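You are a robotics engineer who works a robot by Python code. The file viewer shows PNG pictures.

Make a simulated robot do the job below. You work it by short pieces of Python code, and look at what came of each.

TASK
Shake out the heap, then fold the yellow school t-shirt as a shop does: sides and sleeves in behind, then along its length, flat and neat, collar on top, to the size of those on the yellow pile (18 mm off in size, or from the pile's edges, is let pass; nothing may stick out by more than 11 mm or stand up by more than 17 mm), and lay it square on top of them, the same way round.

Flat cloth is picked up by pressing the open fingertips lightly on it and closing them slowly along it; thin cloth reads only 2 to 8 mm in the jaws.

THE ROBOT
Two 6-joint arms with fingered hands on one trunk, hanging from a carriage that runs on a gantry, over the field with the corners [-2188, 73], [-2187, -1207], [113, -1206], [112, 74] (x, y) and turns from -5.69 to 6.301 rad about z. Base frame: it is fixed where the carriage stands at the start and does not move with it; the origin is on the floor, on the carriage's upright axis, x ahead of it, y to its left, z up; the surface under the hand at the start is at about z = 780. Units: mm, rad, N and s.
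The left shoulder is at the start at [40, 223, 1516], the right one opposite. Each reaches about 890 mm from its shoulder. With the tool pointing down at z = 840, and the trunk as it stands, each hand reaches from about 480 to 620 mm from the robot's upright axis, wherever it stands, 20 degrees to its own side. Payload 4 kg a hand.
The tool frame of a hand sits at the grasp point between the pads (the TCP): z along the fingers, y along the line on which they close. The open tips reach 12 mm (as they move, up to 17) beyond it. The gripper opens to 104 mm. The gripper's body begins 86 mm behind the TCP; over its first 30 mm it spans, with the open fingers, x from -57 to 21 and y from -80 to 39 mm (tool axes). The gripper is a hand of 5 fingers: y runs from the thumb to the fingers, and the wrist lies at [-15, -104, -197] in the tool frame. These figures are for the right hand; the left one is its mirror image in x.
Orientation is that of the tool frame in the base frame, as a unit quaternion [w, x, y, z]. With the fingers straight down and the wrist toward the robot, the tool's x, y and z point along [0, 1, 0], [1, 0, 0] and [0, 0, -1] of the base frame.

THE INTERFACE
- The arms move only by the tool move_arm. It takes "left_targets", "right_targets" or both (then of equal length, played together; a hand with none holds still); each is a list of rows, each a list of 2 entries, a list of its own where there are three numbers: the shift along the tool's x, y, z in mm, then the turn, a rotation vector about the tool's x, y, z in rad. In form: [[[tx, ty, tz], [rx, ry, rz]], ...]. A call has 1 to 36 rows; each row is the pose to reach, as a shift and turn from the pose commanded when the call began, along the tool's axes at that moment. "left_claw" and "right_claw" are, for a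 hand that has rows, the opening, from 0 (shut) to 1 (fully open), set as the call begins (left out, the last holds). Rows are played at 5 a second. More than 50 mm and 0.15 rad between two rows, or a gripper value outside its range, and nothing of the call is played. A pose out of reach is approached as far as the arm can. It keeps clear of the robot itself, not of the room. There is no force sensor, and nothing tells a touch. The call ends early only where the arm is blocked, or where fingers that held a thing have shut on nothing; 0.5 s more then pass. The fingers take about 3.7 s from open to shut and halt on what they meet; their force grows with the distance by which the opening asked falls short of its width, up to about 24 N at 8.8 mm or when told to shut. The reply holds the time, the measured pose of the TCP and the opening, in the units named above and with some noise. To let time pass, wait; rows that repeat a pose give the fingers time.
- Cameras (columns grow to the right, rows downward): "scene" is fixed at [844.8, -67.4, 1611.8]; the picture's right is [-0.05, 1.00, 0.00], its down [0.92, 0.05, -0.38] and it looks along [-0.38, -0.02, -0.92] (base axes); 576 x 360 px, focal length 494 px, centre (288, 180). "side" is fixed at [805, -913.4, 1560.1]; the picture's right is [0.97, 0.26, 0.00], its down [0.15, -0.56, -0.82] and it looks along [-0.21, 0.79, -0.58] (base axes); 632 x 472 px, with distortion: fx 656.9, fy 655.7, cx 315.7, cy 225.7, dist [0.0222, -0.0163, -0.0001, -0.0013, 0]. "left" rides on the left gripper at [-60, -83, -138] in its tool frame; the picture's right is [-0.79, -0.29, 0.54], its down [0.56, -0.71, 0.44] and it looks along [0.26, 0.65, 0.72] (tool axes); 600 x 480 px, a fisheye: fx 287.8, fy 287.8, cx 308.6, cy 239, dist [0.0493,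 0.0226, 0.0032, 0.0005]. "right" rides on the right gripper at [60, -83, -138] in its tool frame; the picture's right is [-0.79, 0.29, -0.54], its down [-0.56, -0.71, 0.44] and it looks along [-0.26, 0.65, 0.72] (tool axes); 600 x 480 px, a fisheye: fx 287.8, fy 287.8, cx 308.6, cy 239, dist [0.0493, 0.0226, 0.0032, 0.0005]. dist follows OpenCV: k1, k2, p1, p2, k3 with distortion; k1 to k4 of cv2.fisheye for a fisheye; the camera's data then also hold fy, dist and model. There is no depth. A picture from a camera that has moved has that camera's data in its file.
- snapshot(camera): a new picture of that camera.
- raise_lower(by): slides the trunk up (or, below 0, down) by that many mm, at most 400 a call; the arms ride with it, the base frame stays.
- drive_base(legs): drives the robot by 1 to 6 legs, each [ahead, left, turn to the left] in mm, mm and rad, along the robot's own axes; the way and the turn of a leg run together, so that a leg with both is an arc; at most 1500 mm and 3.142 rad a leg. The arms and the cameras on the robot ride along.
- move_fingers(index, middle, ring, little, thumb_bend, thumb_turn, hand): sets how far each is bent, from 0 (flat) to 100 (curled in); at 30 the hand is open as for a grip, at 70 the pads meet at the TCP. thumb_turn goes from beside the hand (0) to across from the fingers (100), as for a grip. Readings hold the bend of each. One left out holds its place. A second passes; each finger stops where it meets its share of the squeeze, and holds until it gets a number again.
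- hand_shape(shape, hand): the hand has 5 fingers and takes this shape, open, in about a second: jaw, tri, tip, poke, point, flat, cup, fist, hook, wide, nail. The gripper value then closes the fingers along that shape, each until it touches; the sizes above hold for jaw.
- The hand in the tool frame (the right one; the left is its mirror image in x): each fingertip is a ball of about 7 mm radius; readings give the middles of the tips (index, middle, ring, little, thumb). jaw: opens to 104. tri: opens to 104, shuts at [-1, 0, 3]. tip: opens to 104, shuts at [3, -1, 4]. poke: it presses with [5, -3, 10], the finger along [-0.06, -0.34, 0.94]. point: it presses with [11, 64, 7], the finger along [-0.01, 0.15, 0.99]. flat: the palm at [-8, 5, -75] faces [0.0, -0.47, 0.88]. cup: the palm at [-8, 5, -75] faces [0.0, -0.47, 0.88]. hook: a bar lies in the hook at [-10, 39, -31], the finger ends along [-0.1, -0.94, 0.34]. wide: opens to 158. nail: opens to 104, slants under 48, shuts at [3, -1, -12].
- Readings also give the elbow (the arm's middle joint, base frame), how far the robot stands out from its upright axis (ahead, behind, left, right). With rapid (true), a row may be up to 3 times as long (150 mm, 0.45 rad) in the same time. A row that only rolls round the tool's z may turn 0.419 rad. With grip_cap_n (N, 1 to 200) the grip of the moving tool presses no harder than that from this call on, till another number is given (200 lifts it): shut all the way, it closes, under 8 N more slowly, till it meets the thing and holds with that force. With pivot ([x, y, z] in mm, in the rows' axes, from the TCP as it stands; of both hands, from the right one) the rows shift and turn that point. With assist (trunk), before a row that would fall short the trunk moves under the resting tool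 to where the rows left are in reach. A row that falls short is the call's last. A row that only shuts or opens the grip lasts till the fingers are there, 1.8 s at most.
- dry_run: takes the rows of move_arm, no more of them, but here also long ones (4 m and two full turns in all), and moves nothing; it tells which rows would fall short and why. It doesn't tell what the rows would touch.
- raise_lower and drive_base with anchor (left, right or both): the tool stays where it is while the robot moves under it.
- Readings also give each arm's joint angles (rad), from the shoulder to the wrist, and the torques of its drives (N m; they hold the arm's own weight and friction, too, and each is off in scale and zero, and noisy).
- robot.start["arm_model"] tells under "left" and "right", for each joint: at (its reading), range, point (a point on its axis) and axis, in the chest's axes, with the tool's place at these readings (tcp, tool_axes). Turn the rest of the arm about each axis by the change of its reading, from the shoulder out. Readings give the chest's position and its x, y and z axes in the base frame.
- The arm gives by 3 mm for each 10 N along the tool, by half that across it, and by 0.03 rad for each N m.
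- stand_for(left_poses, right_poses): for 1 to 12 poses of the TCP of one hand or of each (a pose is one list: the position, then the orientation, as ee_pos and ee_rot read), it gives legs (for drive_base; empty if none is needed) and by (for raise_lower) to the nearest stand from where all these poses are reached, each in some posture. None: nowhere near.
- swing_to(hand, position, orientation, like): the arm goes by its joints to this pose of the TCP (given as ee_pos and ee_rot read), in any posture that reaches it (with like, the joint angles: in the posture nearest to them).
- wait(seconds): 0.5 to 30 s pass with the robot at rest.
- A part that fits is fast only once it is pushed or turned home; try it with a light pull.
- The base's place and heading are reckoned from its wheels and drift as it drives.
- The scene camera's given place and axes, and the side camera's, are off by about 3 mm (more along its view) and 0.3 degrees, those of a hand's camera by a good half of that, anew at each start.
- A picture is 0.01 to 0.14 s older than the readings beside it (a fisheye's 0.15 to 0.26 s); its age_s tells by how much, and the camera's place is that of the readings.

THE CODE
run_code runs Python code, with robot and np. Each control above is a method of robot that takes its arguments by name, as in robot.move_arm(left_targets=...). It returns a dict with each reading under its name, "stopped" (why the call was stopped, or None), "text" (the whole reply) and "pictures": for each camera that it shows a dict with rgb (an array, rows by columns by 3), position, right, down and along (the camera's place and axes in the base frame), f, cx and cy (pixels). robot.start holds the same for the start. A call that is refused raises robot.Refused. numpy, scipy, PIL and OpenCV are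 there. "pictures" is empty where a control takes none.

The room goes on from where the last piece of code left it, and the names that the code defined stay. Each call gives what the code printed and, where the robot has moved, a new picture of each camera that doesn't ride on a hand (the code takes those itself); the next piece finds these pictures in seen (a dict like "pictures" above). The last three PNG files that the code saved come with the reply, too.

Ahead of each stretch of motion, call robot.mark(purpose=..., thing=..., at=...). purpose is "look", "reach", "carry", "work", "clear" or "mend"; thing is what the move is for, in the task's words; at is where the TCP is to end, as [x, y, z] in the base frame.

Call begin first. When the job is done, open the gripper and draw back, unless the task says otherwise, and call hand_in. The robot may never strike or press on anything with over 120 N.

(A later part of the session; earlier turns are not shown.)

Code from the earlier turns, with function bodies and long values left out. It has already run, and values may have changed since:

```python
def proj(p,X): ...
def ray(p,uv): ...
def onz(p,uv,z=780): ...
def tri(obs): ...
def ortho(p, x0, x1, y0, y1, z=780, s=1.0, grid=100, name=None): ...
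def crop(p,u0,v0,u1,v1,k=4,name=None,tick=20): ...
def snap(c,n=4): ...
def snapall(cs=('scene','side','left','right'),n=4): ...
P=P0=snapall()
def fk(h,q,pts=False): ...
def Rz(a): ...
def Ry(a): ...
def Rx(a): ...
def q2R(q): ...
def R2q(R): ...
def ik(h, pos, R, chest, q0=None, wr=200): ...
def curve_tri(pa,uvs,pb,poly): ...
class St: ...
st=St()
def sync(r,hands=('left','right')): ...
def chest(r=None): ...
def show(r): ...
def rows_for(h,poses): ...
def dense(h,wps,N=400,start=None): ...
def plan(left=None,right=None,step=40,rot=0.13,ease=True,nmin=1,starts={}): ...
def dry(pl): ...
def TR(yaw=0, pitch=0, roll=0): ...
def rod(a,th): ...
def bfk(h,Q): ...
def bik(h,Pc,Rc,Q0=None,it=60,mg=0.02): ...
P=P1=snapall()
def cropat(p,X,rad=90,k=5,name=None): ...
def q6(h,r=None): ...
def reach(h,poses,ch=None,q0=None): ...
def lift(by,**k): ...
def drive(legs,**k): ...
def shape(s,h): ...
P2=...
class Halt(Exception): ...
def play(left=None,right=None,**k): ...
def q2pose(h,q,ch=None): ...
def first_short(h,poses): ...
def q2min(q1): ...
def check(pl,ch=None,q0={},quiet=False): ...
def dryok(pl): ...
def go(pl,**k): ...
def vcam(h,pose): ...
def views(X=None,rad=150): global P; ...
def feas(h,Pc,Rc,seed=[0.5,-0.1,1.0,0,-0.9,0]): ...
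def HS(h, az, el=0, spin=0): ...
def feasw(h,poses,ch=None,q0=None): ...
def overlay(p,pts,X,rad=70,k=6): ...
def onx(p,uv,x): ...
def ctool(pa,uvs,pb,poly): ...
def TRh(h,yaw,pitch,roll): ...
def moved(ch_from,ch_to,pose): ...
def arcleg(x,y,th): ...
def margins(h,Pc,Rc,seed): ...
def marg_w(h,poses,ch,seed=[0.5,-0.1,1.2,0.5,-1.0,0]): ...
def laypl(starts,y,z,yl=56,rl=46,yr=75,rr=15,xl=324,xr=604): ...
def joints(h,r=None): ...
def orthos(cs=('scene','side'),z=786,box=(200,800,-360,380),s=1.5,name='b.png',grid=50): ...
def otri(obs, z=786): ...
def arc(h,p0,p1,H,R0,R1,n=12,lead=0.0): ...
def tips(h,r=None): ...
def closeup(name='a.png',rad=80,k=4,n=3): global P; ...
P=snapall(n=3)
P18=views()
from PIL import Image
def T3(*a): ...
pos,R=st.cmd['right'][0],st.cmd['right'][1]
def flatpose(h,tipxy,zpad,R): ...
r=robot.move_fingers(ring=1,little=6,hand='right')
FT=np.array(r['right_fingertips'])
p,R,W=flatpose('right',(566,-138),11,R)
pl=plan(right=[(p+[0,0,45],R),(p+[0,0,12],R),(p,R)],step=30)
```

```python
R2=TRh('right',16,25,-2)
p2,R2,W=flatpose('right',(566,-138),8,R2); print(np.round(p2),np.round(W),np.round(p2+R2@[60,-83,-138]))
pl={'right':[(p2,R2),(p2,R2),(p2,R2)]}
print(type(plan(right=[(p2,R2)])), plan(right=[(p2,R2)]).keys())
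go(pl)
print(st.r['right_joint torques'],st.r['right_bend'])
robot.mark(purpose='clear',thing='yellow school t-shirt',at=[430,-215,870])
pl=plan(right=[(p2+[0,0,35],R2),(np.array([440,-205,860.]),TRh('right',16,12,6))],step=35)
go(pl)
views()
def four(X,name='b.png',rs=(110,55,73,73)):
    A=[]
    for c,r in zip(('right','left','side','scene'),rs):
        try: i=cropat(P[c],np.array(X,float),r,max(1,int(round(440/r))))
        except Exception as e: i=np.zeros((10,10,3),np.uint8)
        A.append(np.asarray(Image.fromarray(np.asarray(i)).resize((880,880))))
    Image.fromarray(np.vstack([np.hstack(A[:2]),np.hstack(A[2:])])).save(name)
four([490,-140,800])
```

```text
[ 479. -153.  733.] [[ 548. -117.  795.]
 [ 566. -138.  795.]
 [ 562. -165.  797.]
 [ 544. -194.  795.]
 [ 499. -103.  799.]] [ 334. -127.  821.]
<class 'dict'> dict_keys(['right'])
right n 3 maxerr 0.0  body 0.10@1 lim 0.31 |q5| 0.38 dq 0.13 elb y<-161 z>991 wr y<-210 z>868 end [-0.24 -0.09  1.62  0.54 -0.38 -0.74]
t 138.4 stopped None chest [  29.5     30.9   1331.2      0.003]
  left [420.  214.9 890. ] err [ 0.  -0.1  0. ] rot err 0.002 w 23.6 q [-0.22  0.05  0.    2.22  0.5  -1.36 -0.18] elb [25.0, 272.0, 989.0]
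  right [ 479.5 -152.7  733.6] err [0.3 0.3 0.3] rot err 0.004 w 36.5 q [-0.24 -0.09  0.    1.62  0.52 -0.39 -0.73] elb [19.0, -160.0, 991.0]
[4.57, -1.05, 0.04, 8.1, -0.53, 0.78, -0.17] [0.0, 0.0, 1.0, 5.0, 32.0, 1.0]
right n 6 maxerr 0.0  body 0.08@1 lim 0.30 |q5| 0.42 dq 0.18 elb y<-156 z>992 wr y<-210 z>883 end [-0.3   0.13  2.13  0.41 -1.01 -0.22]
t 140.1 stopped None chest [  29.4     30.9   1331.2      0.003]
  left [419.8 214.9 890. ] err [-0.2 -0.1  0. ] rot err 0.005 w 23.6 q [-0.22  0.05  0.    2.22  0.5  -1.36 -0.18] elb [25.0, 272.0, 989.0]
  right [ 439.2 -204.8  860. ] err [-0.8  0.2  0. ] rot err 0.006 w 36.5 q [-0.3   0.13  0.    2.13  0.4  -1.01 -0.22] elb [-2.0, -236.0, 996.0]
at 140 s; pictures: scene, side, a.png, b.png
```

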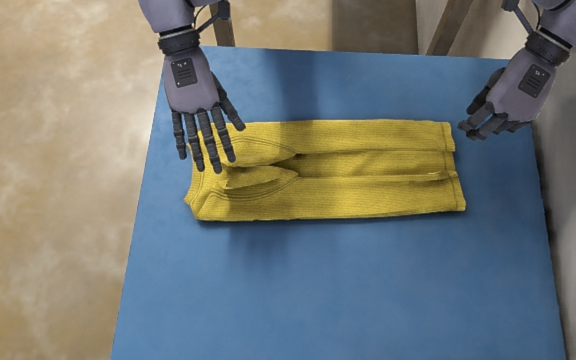

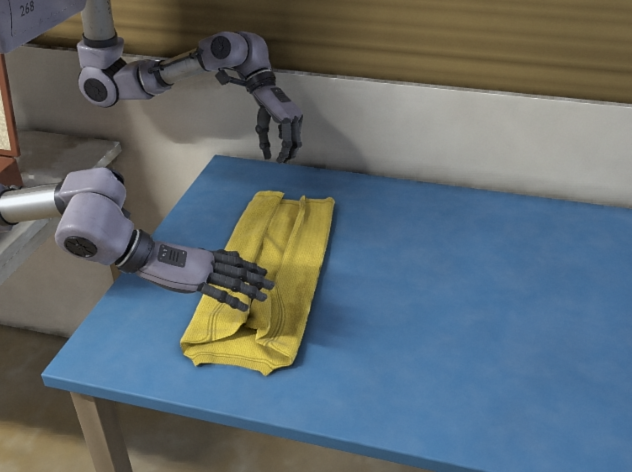

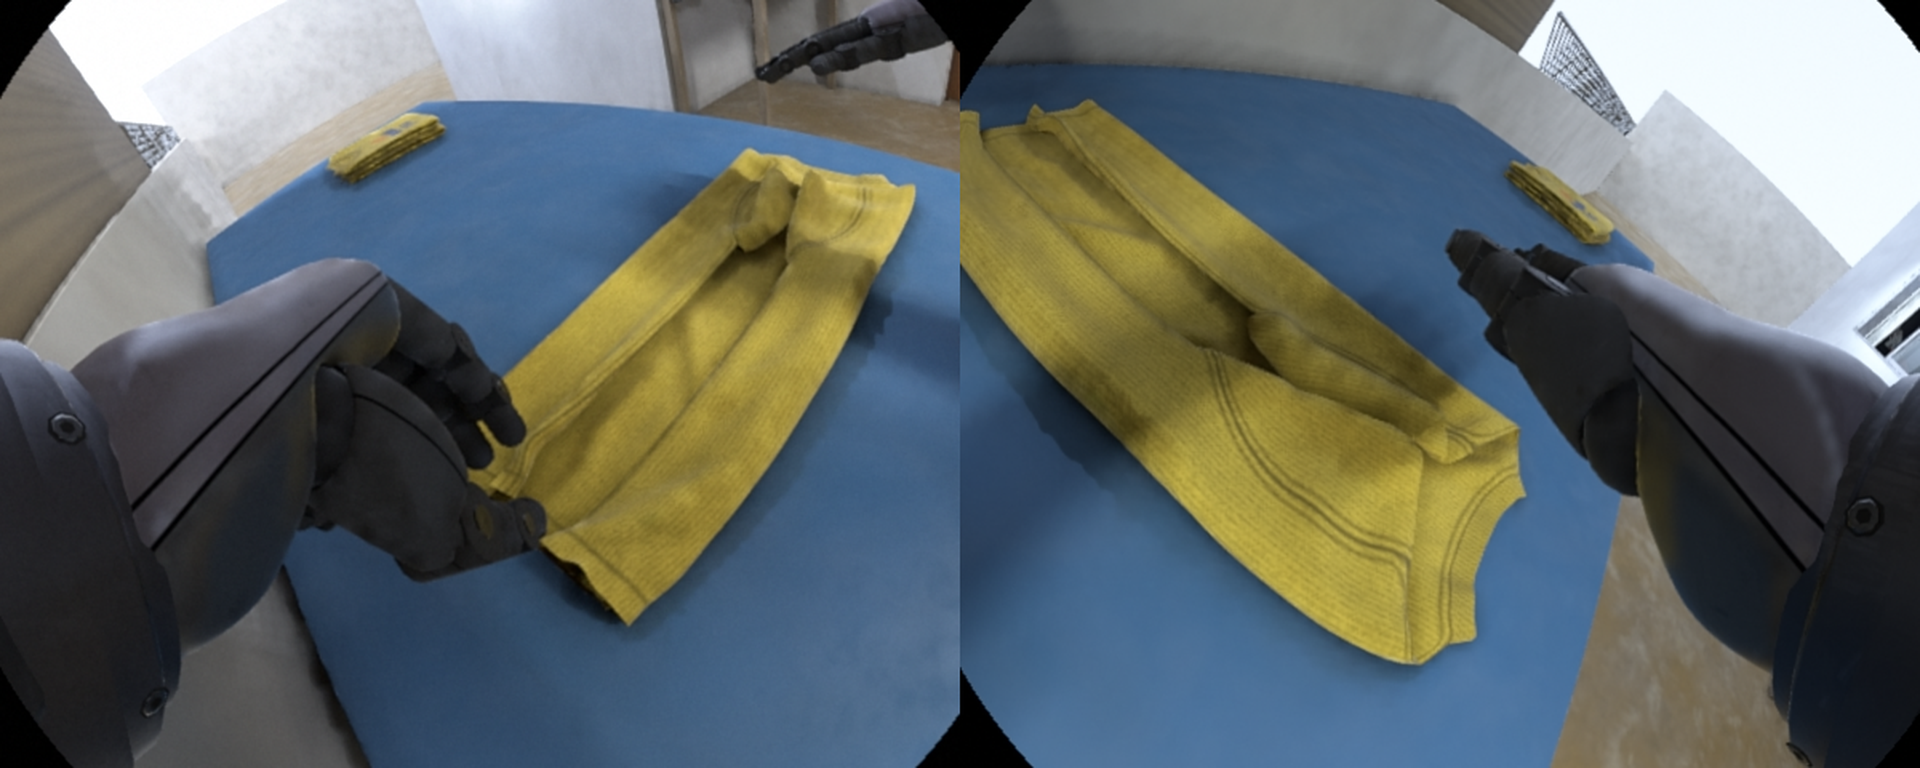

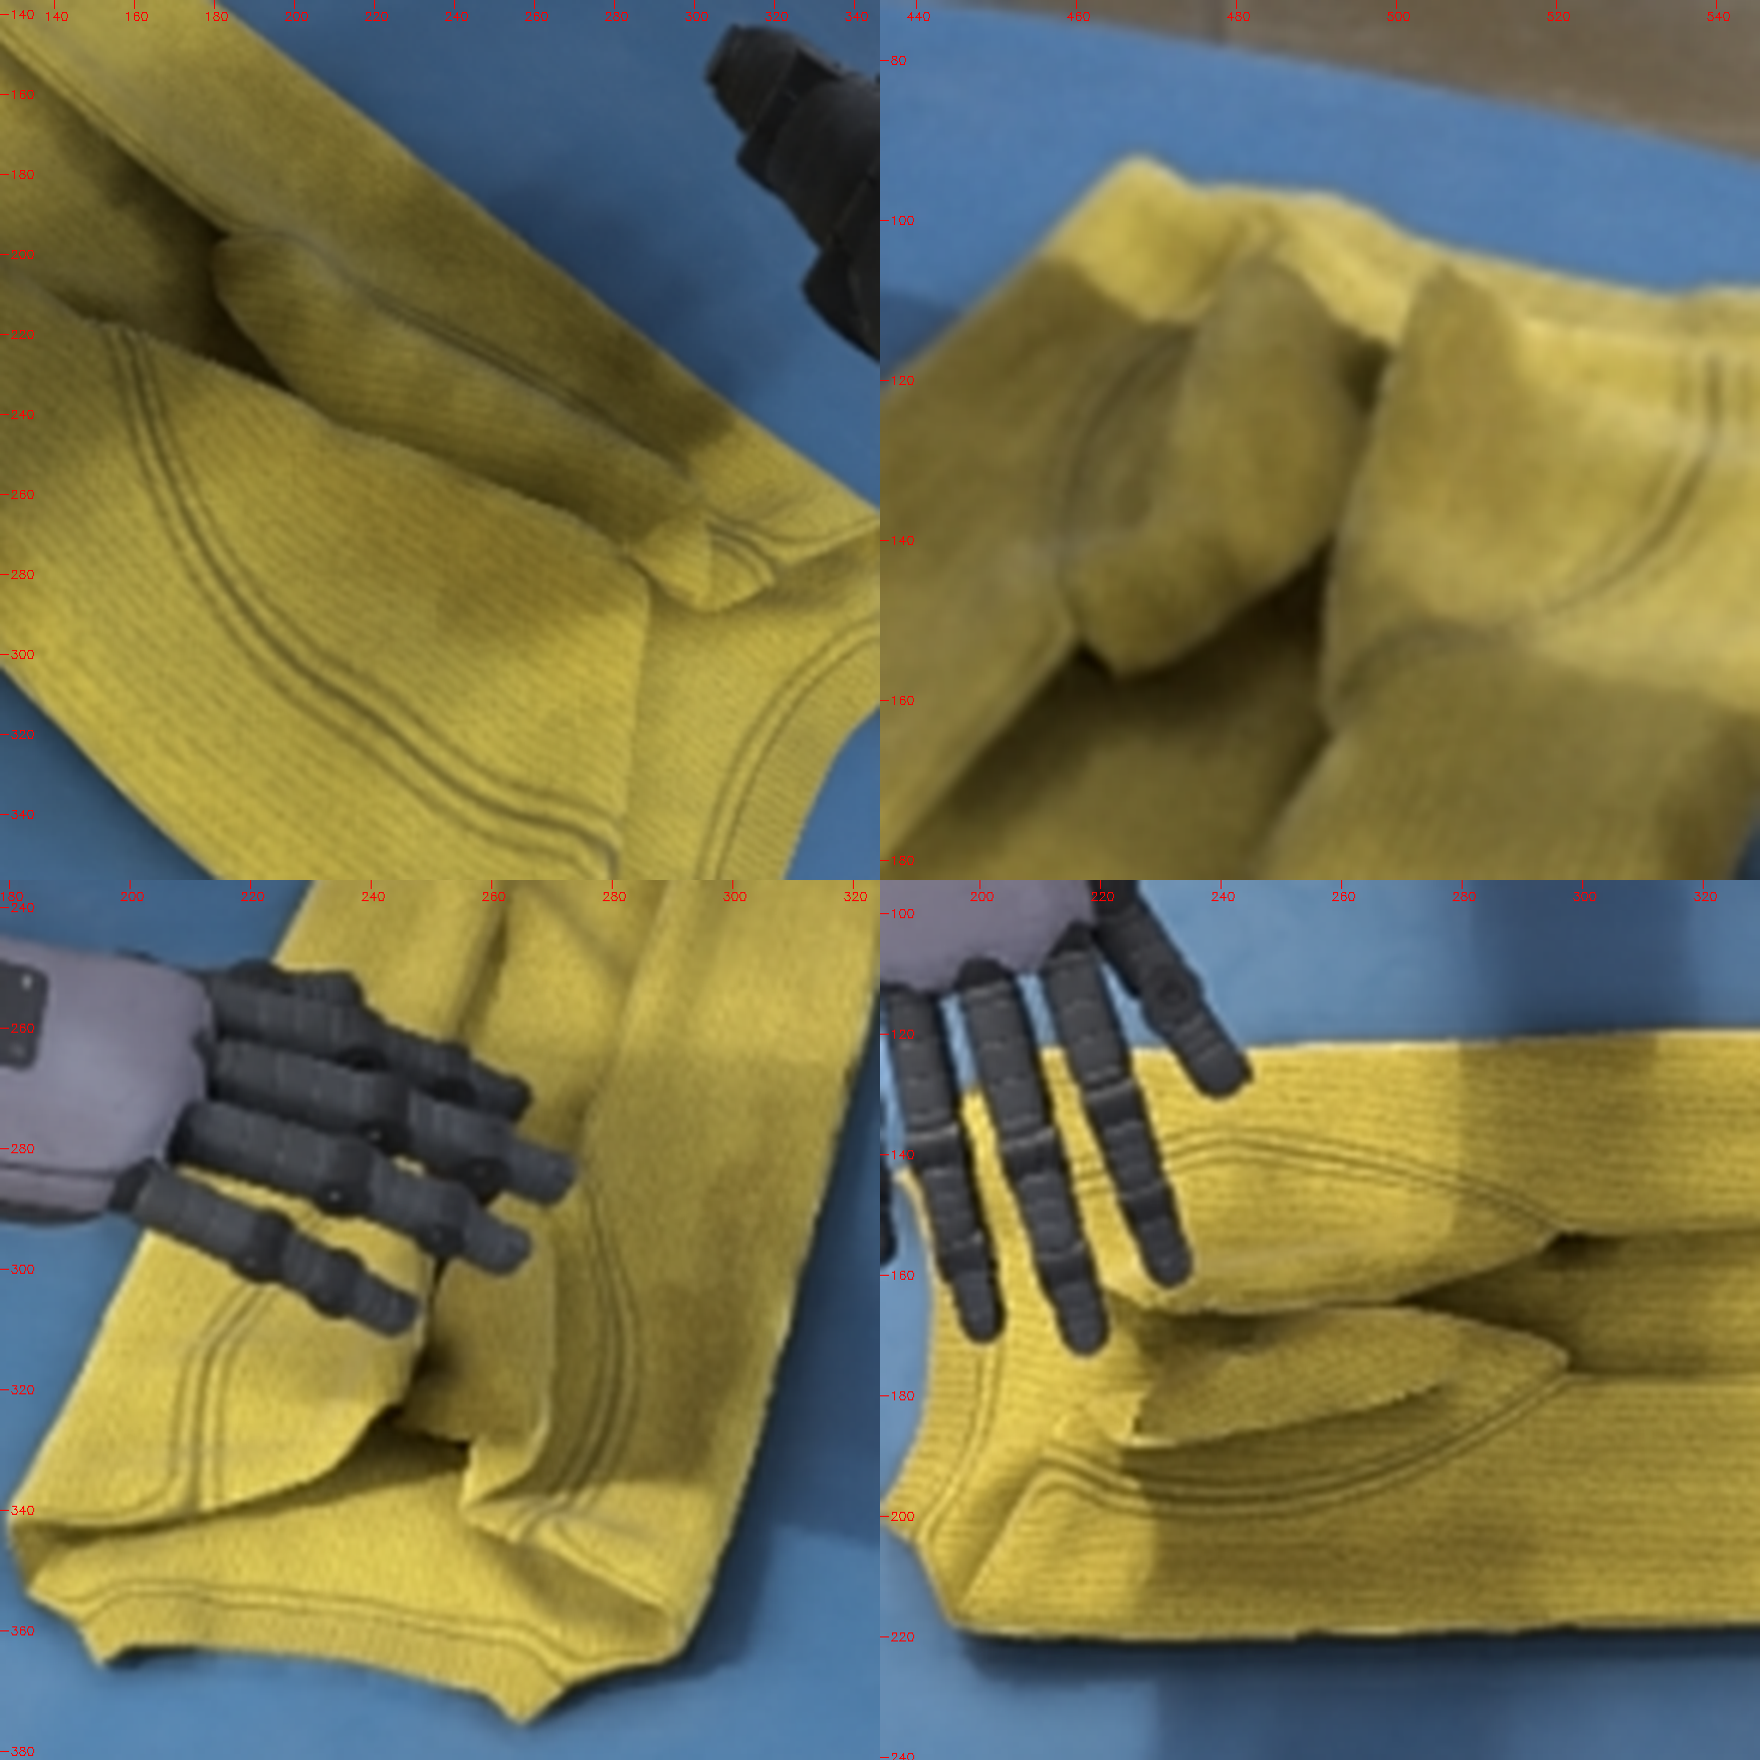

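```python
names=[f'P{i}' for i in range(0,20) if f'P{i}' in globals()]
print(names,[list(globals()[n].keys()) for n in names][-3:])
tiles=[]
import cv2
for n in names[-12:]:
    pp=globals()[n]
    if 'scene' in pp:
        im=np.ascontiguousarray(pp['scene']['rgb'][40:320,120:520]).copy()
        im=cv2.resize(im,(480,336)); cv2.putText(im,n,(5,25),0,0.8,(255,0,0),2); tiles.append(im)
while len(tiles)%4: tiles.append(np.zeros_like(tiles[0]))
Image.fromarray(np.vstack([np.hstack(tiles[i:i+4]) for i in range(0,len(tiles),4)])).save('a.png')
P19=P
```

```text
['P0', 'P1', 'P2', 'P3', 'P4', 'P5', 'P6', 'P7', 'P8', 'P9', 'P10', 'P11', 'P12', 'P13', 'P14', 'P15', 'P16', 'P17', 'P18'] [['scene', 'side', 'left', 'right'], ['scene', 'side', 'left', 'right'], ['scene', 'side', 'left', 'right']]
at 140 s; pictures: a.png
```

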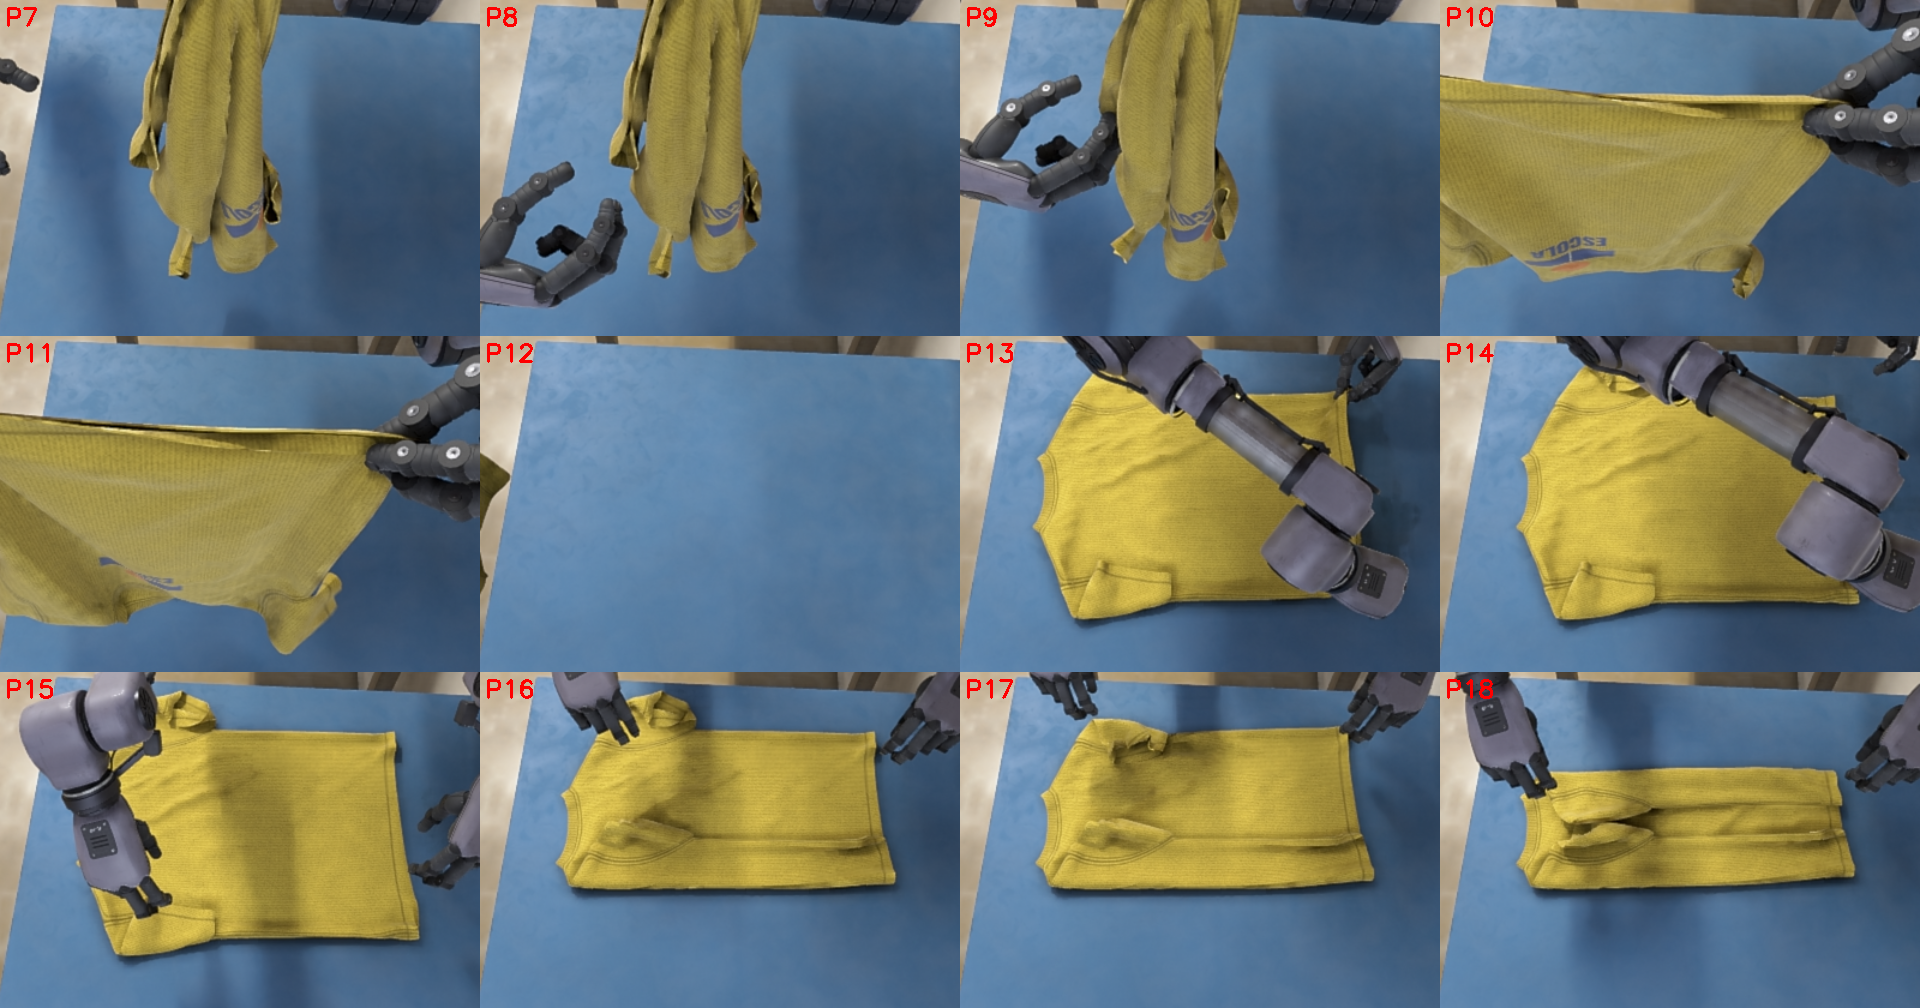

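```python
four([400,205,790],'a.png',rs=(45,90,30,30)); four([525,215,790],'b.png',rs=(45,70,30,30))
def mg(h,poses,ch):
    best=None
    for seed in ([0.5,-0.1,1.2,0.5,-1.0,0],[0.3,0,1.3,-0.5,-0.9,0.3]):
        m,q,J=marg_w(h,poses,ch,seed)
        best=m if best is None else np.maximum(best,m)
    return best
import time; t=time.time()
for th in (45,52,60,66):
  for f in (560,640,720):
    # robot at x=110; choose y so that mean forward = f
    c,s=np.cos(np.radians(th)),np.sin(np.radians(th))
    y=210-(f-(461-110)*c)/s
    ch=(110,y,1331.2,np.radians(th))
    L=[(np.array([392,205,794.]),TRh('left',yw,-6,rl)) for yw in (50,70,90) for rl in (15,30,45)]
    Rr=[(np.array([530,215,794.]),TRh('right',yw,-6,rl)) for yw in (70,90,110) for rl in (0,15,30)]
    lat=-(461-110)*s+(210-y)*c
    print(th,f,round(y),'lat',round(lat),'L',np.round(mg('left',L,ch),2),'R',np.round(mg('right',Rr,ch),2))
print(time.time()-t)
```

```text
45 560 -231 lat 64 L [-0.36  0.03  0.4  -1.   -0.34 -0.04 -1.   -1.   -0.49] R [-1.   -0.07  0.11 -1.   -1.   -1.   -0.14 -1.   -1.  ]
45 640 -344 lat 144 L [ 0.4   0.71  0.74  0.14  0.36  0.53 -0.05  0.05  0.2 ] R [-1. -1. -1. -1. -1. -1. -1. -1. -1.]
45 720 -457 lat 224 L [ 0.34  0.16 -1.    0.44  0.53  0.46  0.41  0.49  0.28] R [-1. -1. -1. -1. -1. -1. -1. -1. -1.]
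52 560 -226 lat -8 L [-1.   -0.33  0.04 -1.   -1.   -0.36 -1.   -1.   -1.  ] R [-0.26  0.07  0.43 -0.05  0.38 -1.    0.2  -1.   -1.  ]
52 640 -328 lat 55 L [ 0.01  0.32  0.63 -0.24 -0.04  0.2  -0.41 -0.35 -0.19] R [-1. -1. -1. -1. -1. -1. -1. -1. -1.]
52 720 -429 lat 117 L [ 0.26  0.06 -1.    0.36  0.47  0.46  0.32  0.35  0.28] R [-1. -1. -1. -1. -1. -1. -1. -1. -1.]
60 560 -234 lat -82 L [-1.   -1.   -0.27 -1.   -1.   -1.   -1.   -1.   -1.  ] R [ 0.01  0.34  0.69  0.22  0.61  0.33  0.44  0.31 -1.  ]
60 640 -326 lat -36 L [-0.25  0.05  0.39 -1.   -0.33 -0.09 -1.   -1.   -0.51] R [-0.17 -1.   -1.   -1.   -1.   -1.   -1.   -1.   -1.  ]
60 720 -419 lat 10 L [-1.   -1.   -1.    0.03  0.21  0.18 -0.01  0.08  0.13] R [-1. -1. -1. -1. -1. -1. -1. -1. -1.]
66 560 -247 lat -135 L [-1.   -1.   -0.38 -1.   -1.   -1.   -1.   -1.   -1.  ] R [ 0.25  0.58  0.8   0.46  0.72  0.49  0.68  0.47 -1.  ]
66 640 -334 lat -99 L [-1.   -0.01  0.12 -1.   -1.   -0.2  -1.   -1.   -1.  ] R [ 0.22  0.24 -0.07  0.16 -1.   -1.   -1.   -1.   -1.  ]
66 720 -422 lat -64 L [-1.   -1.   -1.   -1.   -1.   -1.   -1.   -0.27  0.08] R [-1. -1. -1. -1. -1. -1. -1. -1. -1.]
0.5069870948791504
at 140 s; pictures: a.png, b.png
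```

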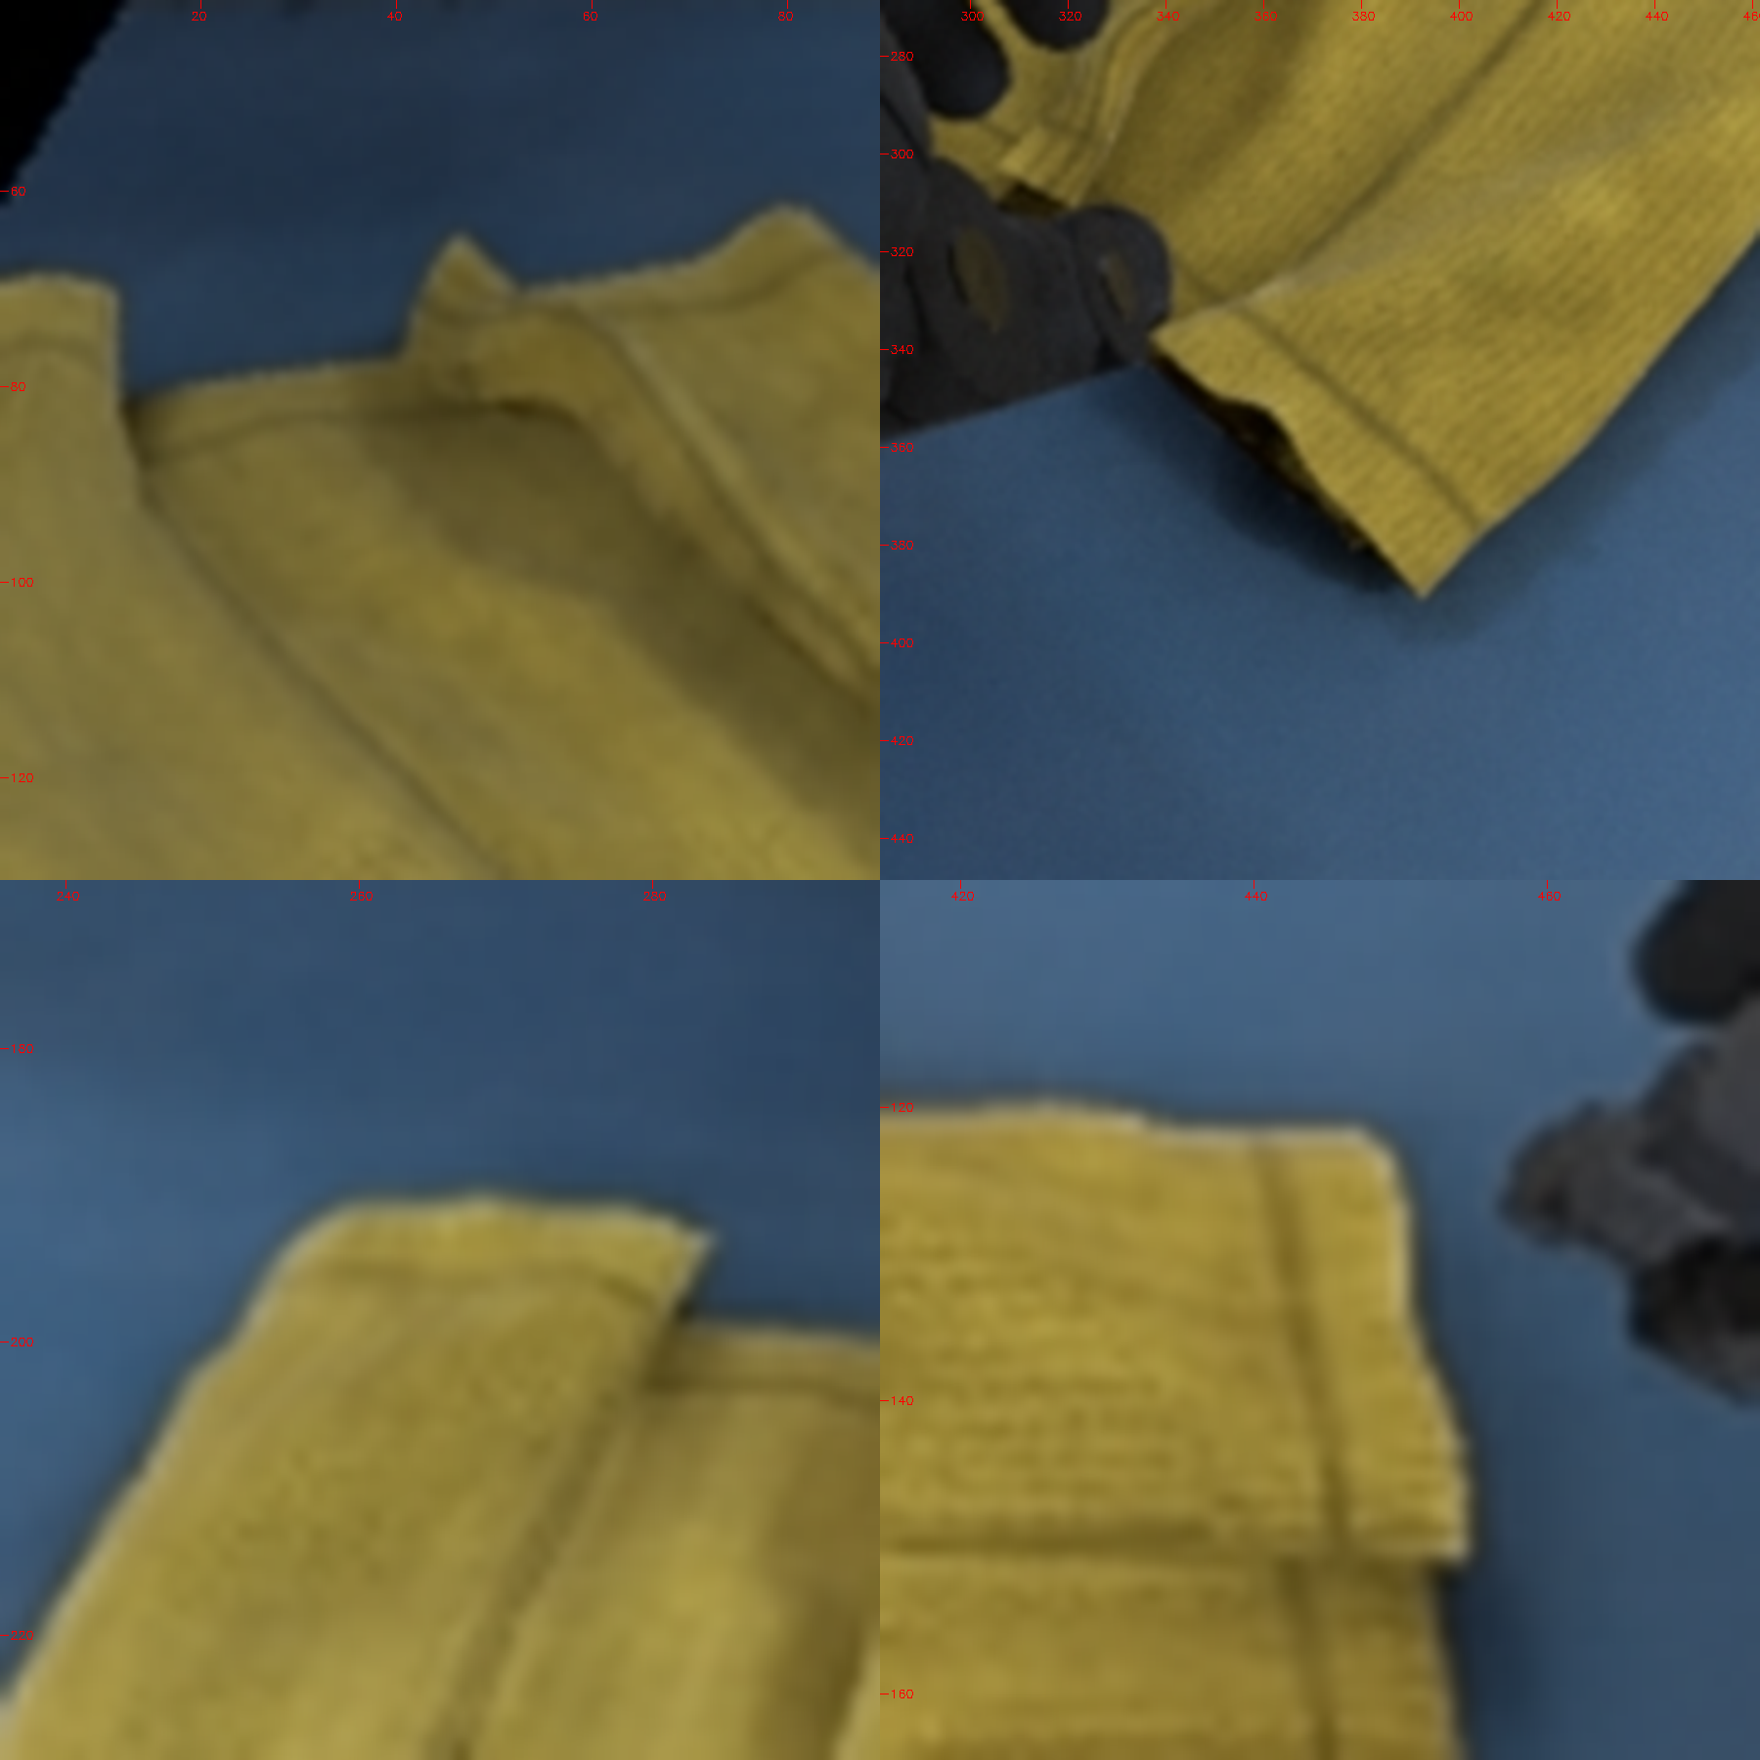

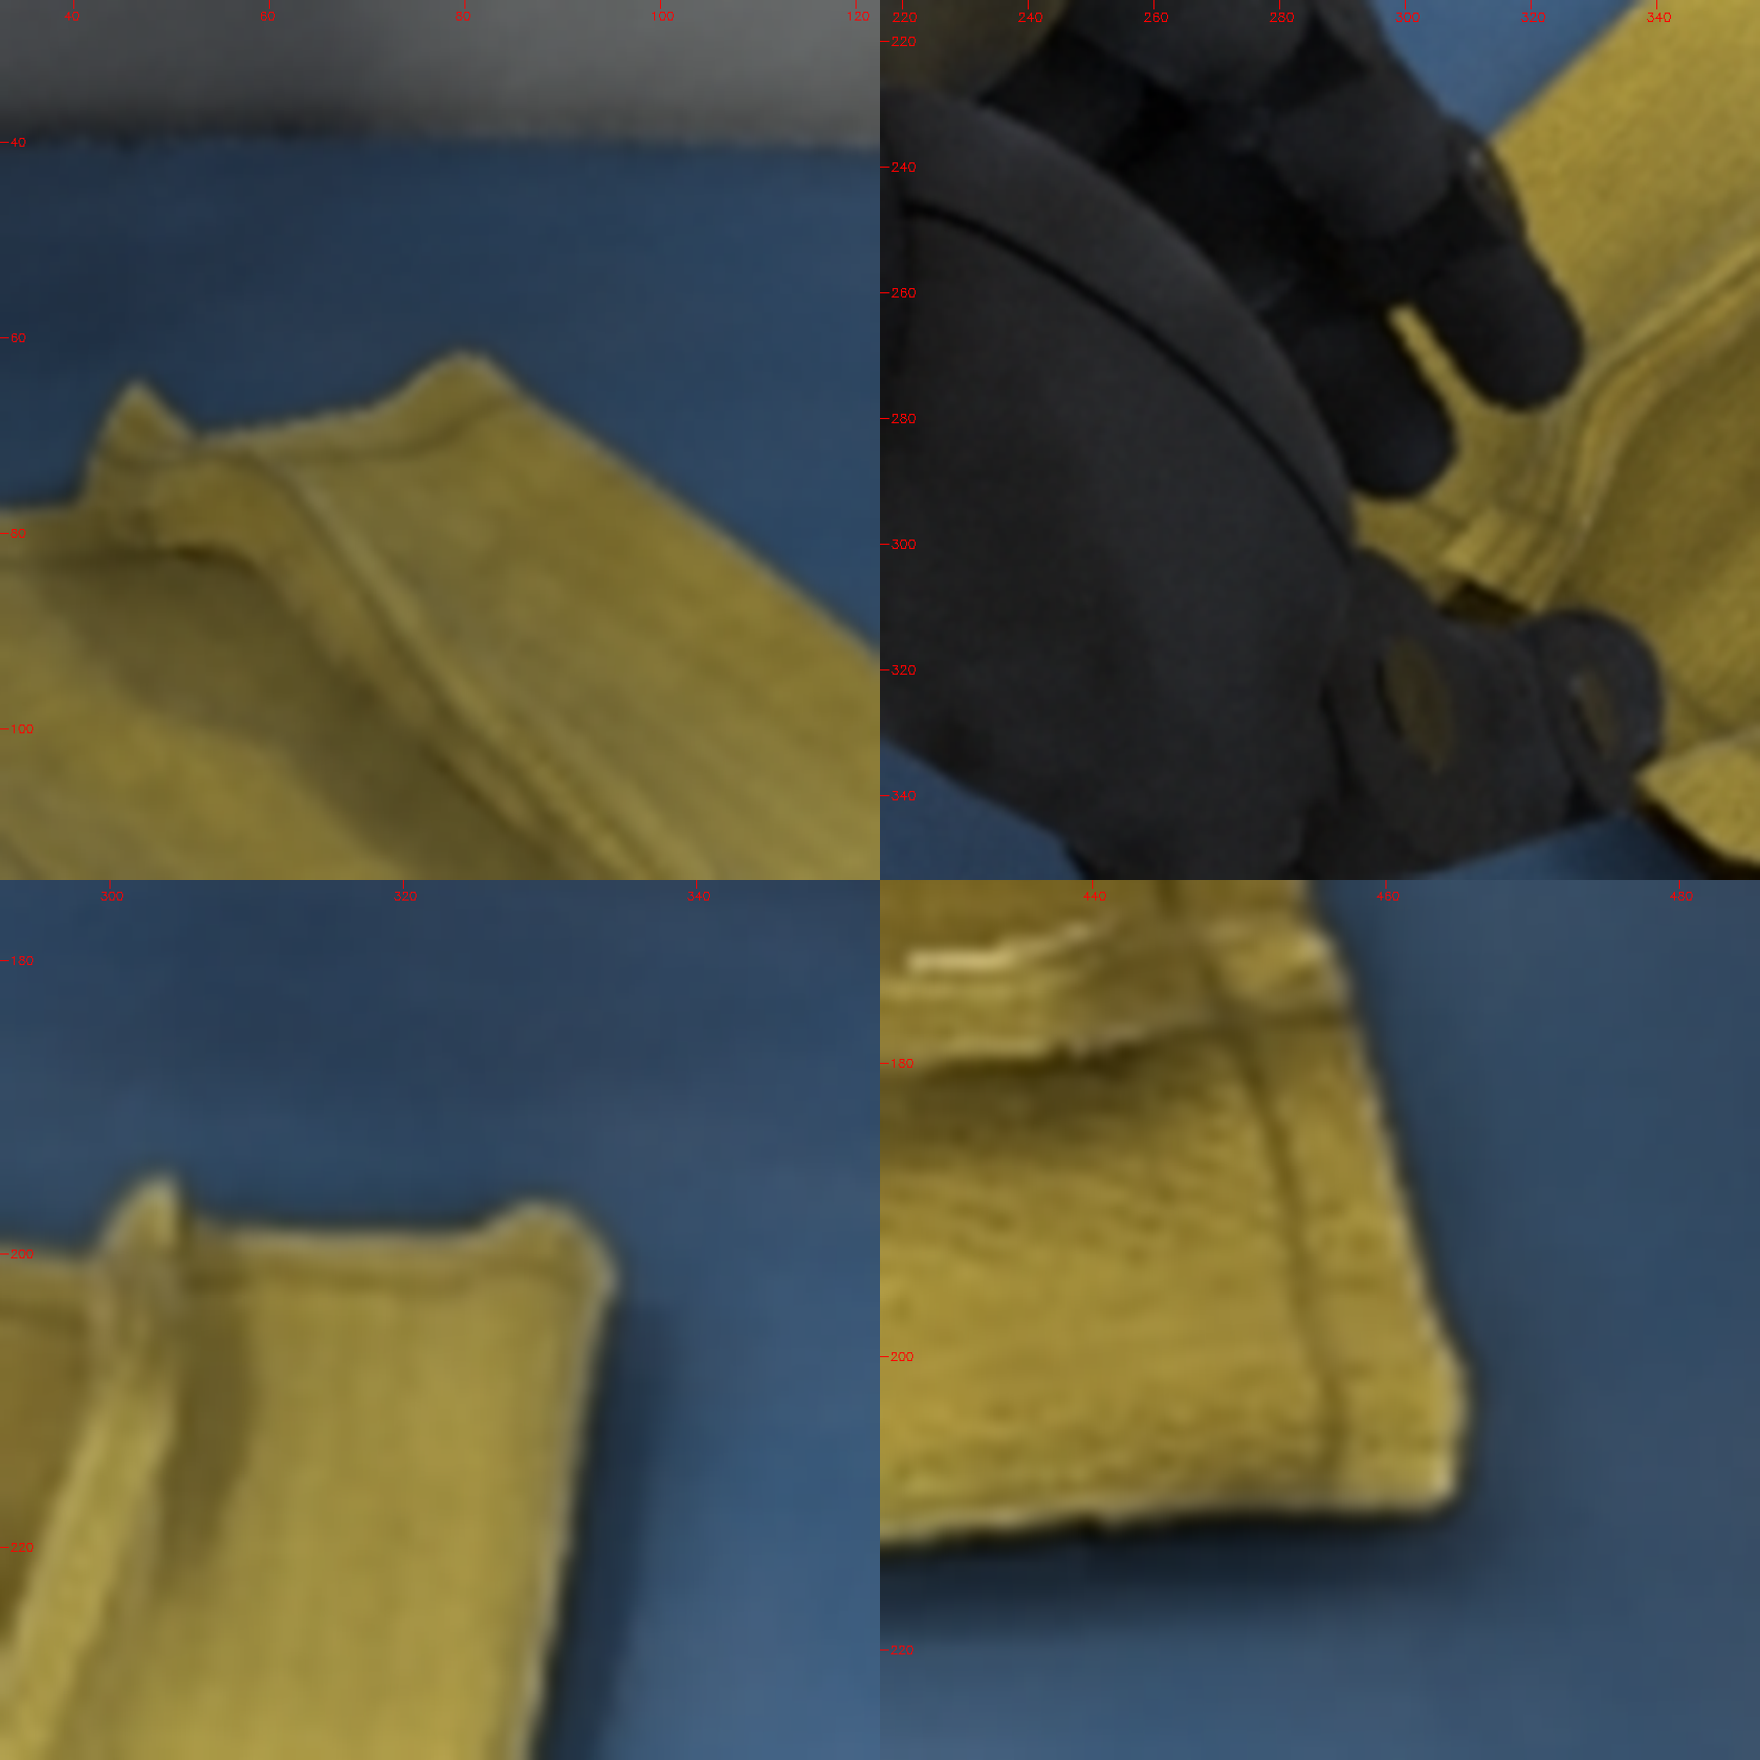

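```python
A=[]
for pp,c in ((P0,'left'),(P0,'right'),(P1,'left'),(P1,'right'),(P19,'left'),(P18,'right')):
    i=cropat(pp[c],np.array([1305,-78,810.]),50,6)
    A.append(np.asarray(Image.fromarray(np.asarray(i)).resize((600,600))))
Image.fromarray(np.vstack([np.hstack(A[:3]),np.hstack(A[3:])])).save('a.png')
res=[]
for cz in (1170,1230,1290):
 for th in (46,50,54,58,62):
  for f in (600,640,680,720):
    c,s=np.cos(np.radians(th)),np.sin(np.radians(th))
    y=210-(f-(461-110)*c)/s
    ch=(110,y,cz,np.radians(th))
    offs=[np.array(o) for o in ((0,0,0),(3,-35,95),(6,-60,20))]
    Lo=[(yw,rl) for yw in (60,75,90) for rl in (15,25,35)]
    Ro=[(yw,rl) for yw in (75,90,105) for rl in (5,15,25)]
    L=[(np.array([392,205,794.])+o,TRh('left',yw,-6,rl)) for yw,rl in Lo for o in offs]
    Rr=[(np.array([530,215,794.])+o,TRh('right',yw,-6,rl)) for yw,rl in Ro for o in offs]
    mL=mg('left',L,ch).reshape(-1,3).min(1); mR=mg('right',Rr,ch).reshape(-1,3).min(1)
    if mL.max()>0.05 and mR.max()>0.05: print(cz,th,f,round(y),'L',np.round(mL,2),'R',np.round(mR,2))
```

```text
at 140 s; pictures: a.png
```

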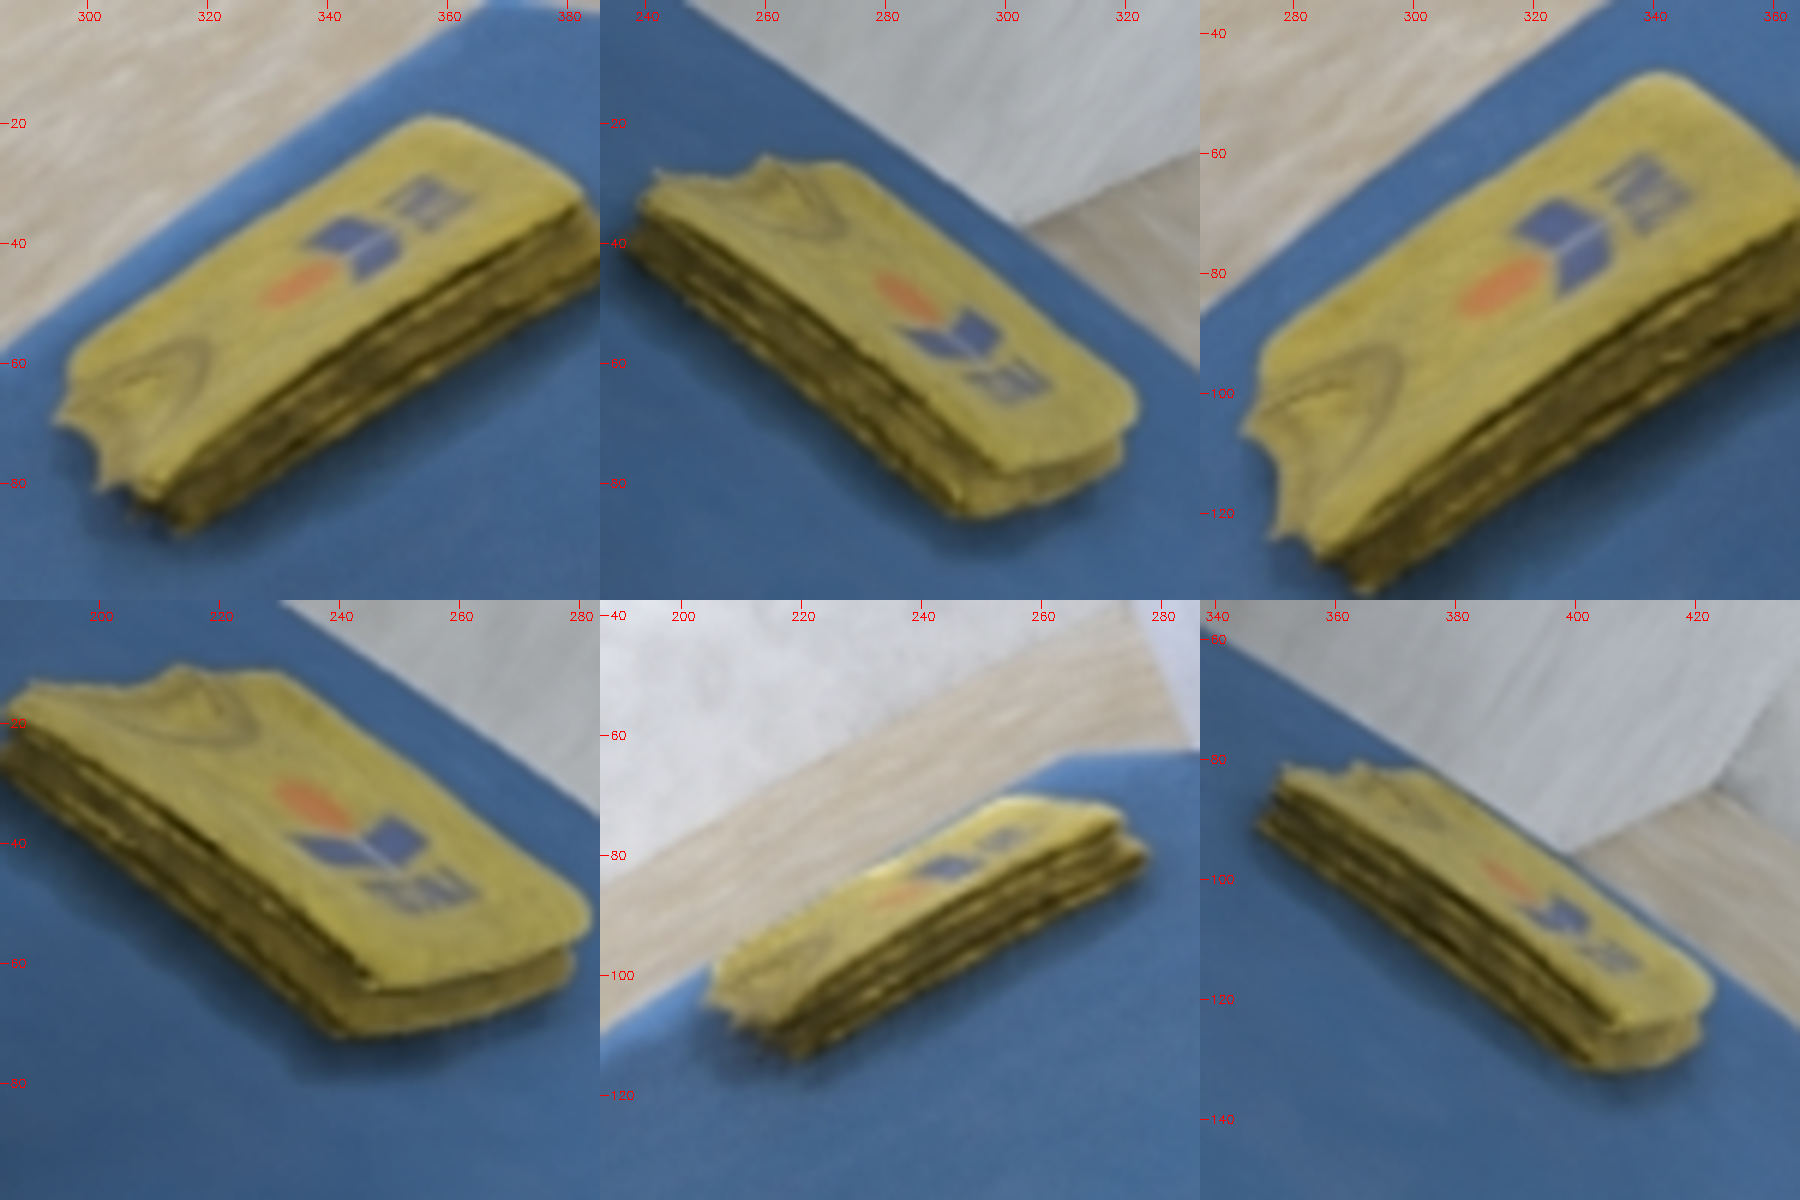

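```python
A=[]
for pp,c in ((P0,'left'),(P0,'right'),(P1,'left'),(P1,'right'),(P2,'left'),(P2,'right')):
    i=ortho(pp[c],1150,1470,-250,110,z=817,s=2,grid=50)
    print(np.round(pp[c]['position']))
    A.append(np.asarray(i))
Image.fromarray(np.vstack([np.hstack(A[:3]),np.hstack(A[3:])])).save('a.png')
for cz in (1230,1290,1350,1410):
 for th in (44,48,52,56):
  for f in (520,560,600,640):
    c,s=np.cos(np.radians(th)),np.sin(np.radians(th))
    y=210-(f-(461-110)*c)/s
    ch=(110,y,cz,np.radians(th))
    offs=[np.array(o) for o in ((0,0,0),(3,-35,95),(6,-55,20))]
    Lo=[(yw,rl) for yw in (20,40,60) for rl in (15,25,35)]
    Ro=[(yw,rl) for yw in (75,90,105) for rl in (5,15,25)]
    L=[(np.array([392,205,794.])+o,TRh('left',yw,-6,rl)) for yw,rl in Lo for o in offs]
    Rr=[(np.array([530,215,794.])+o,TRh('right',yw,-6,rl)) for yw,rl in Ro for o in offs]
    mL=mg('left',L,ch).reshape(-1,3).min(1); mR=mg('right',Rr,ch).reshape(-1,3).min(1)
    if mL.max()>0.02 and mR.max()>0.02: print(cz,th,f,round(y),'L',np.round(mL,2),'R',np.round(mR,2))
```

```text
[ 535.   89. 1113.]
[ 453. -255. 1144.]
[ 647.  -22. 1113.]
[ 565. -366. 1144.]
[644. -20. 936.]
[ 570. -354.  969.]
1230 44 560 -233 L [-1.   -0.26  0.1  -1.   -1.   -0.26 -1.   -1.   -1.  ] R [-1.   -1.   -0.12 -1.   -0.15  0.14 -1.    0.06 -1.  ]
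1230 48 600 -281 L [-0.38 -0.04  0.22 -1.   -0.4  -0.07 -1.   -1.   -0.54] R [-1.   -1.    0.1  -1.    0.09 -1.    0.01 -1.   -1.  ]
1230 52 640 -328 L [-0.15  0.15  0.26 -0.47 -0.19  0.09 -1.   -1.   -0.36] R [-1.    0.11 -1.   -0.14 -1.   -1.   -1.   -1.   -1.  ]
1230 56 640 -325 L [-0.35 -0.05  0.22 -1.   -0.41 -0.14 -1.   -1.   -1.  ] R [ 0.01  0.25  0.32  0.2   0.07 -1.   -0.06 -1.   -1.  ]
1290 52 600 -277 L [-0.51 -0.21  0.07 -1.   -0.51 -0.23 -1.   -1.   -1.  ] R [-0.25  0.01  0.26 -0.04  0.06 -1.    0.02 -1.   -1.  ]
1290 56 640 -325 L [-0.27  0.01  0.28 -1.   -0.31 -0.06 -1.   -1.   -0.46] R [ 0.03 -1.   -1.   -1.   -1.   -1.   -1.   -1.   -1.  ]
1350 56 600 -277 L [-1.   -0.25  0.03 -1.   -1.   -0.29 -1.   -1.   -1.  ] R [-0.04  0.15 -1.    0.04 -1.   -1.   -1.   -1.   -1.  ]
at 140 s; pictures: a.png
```

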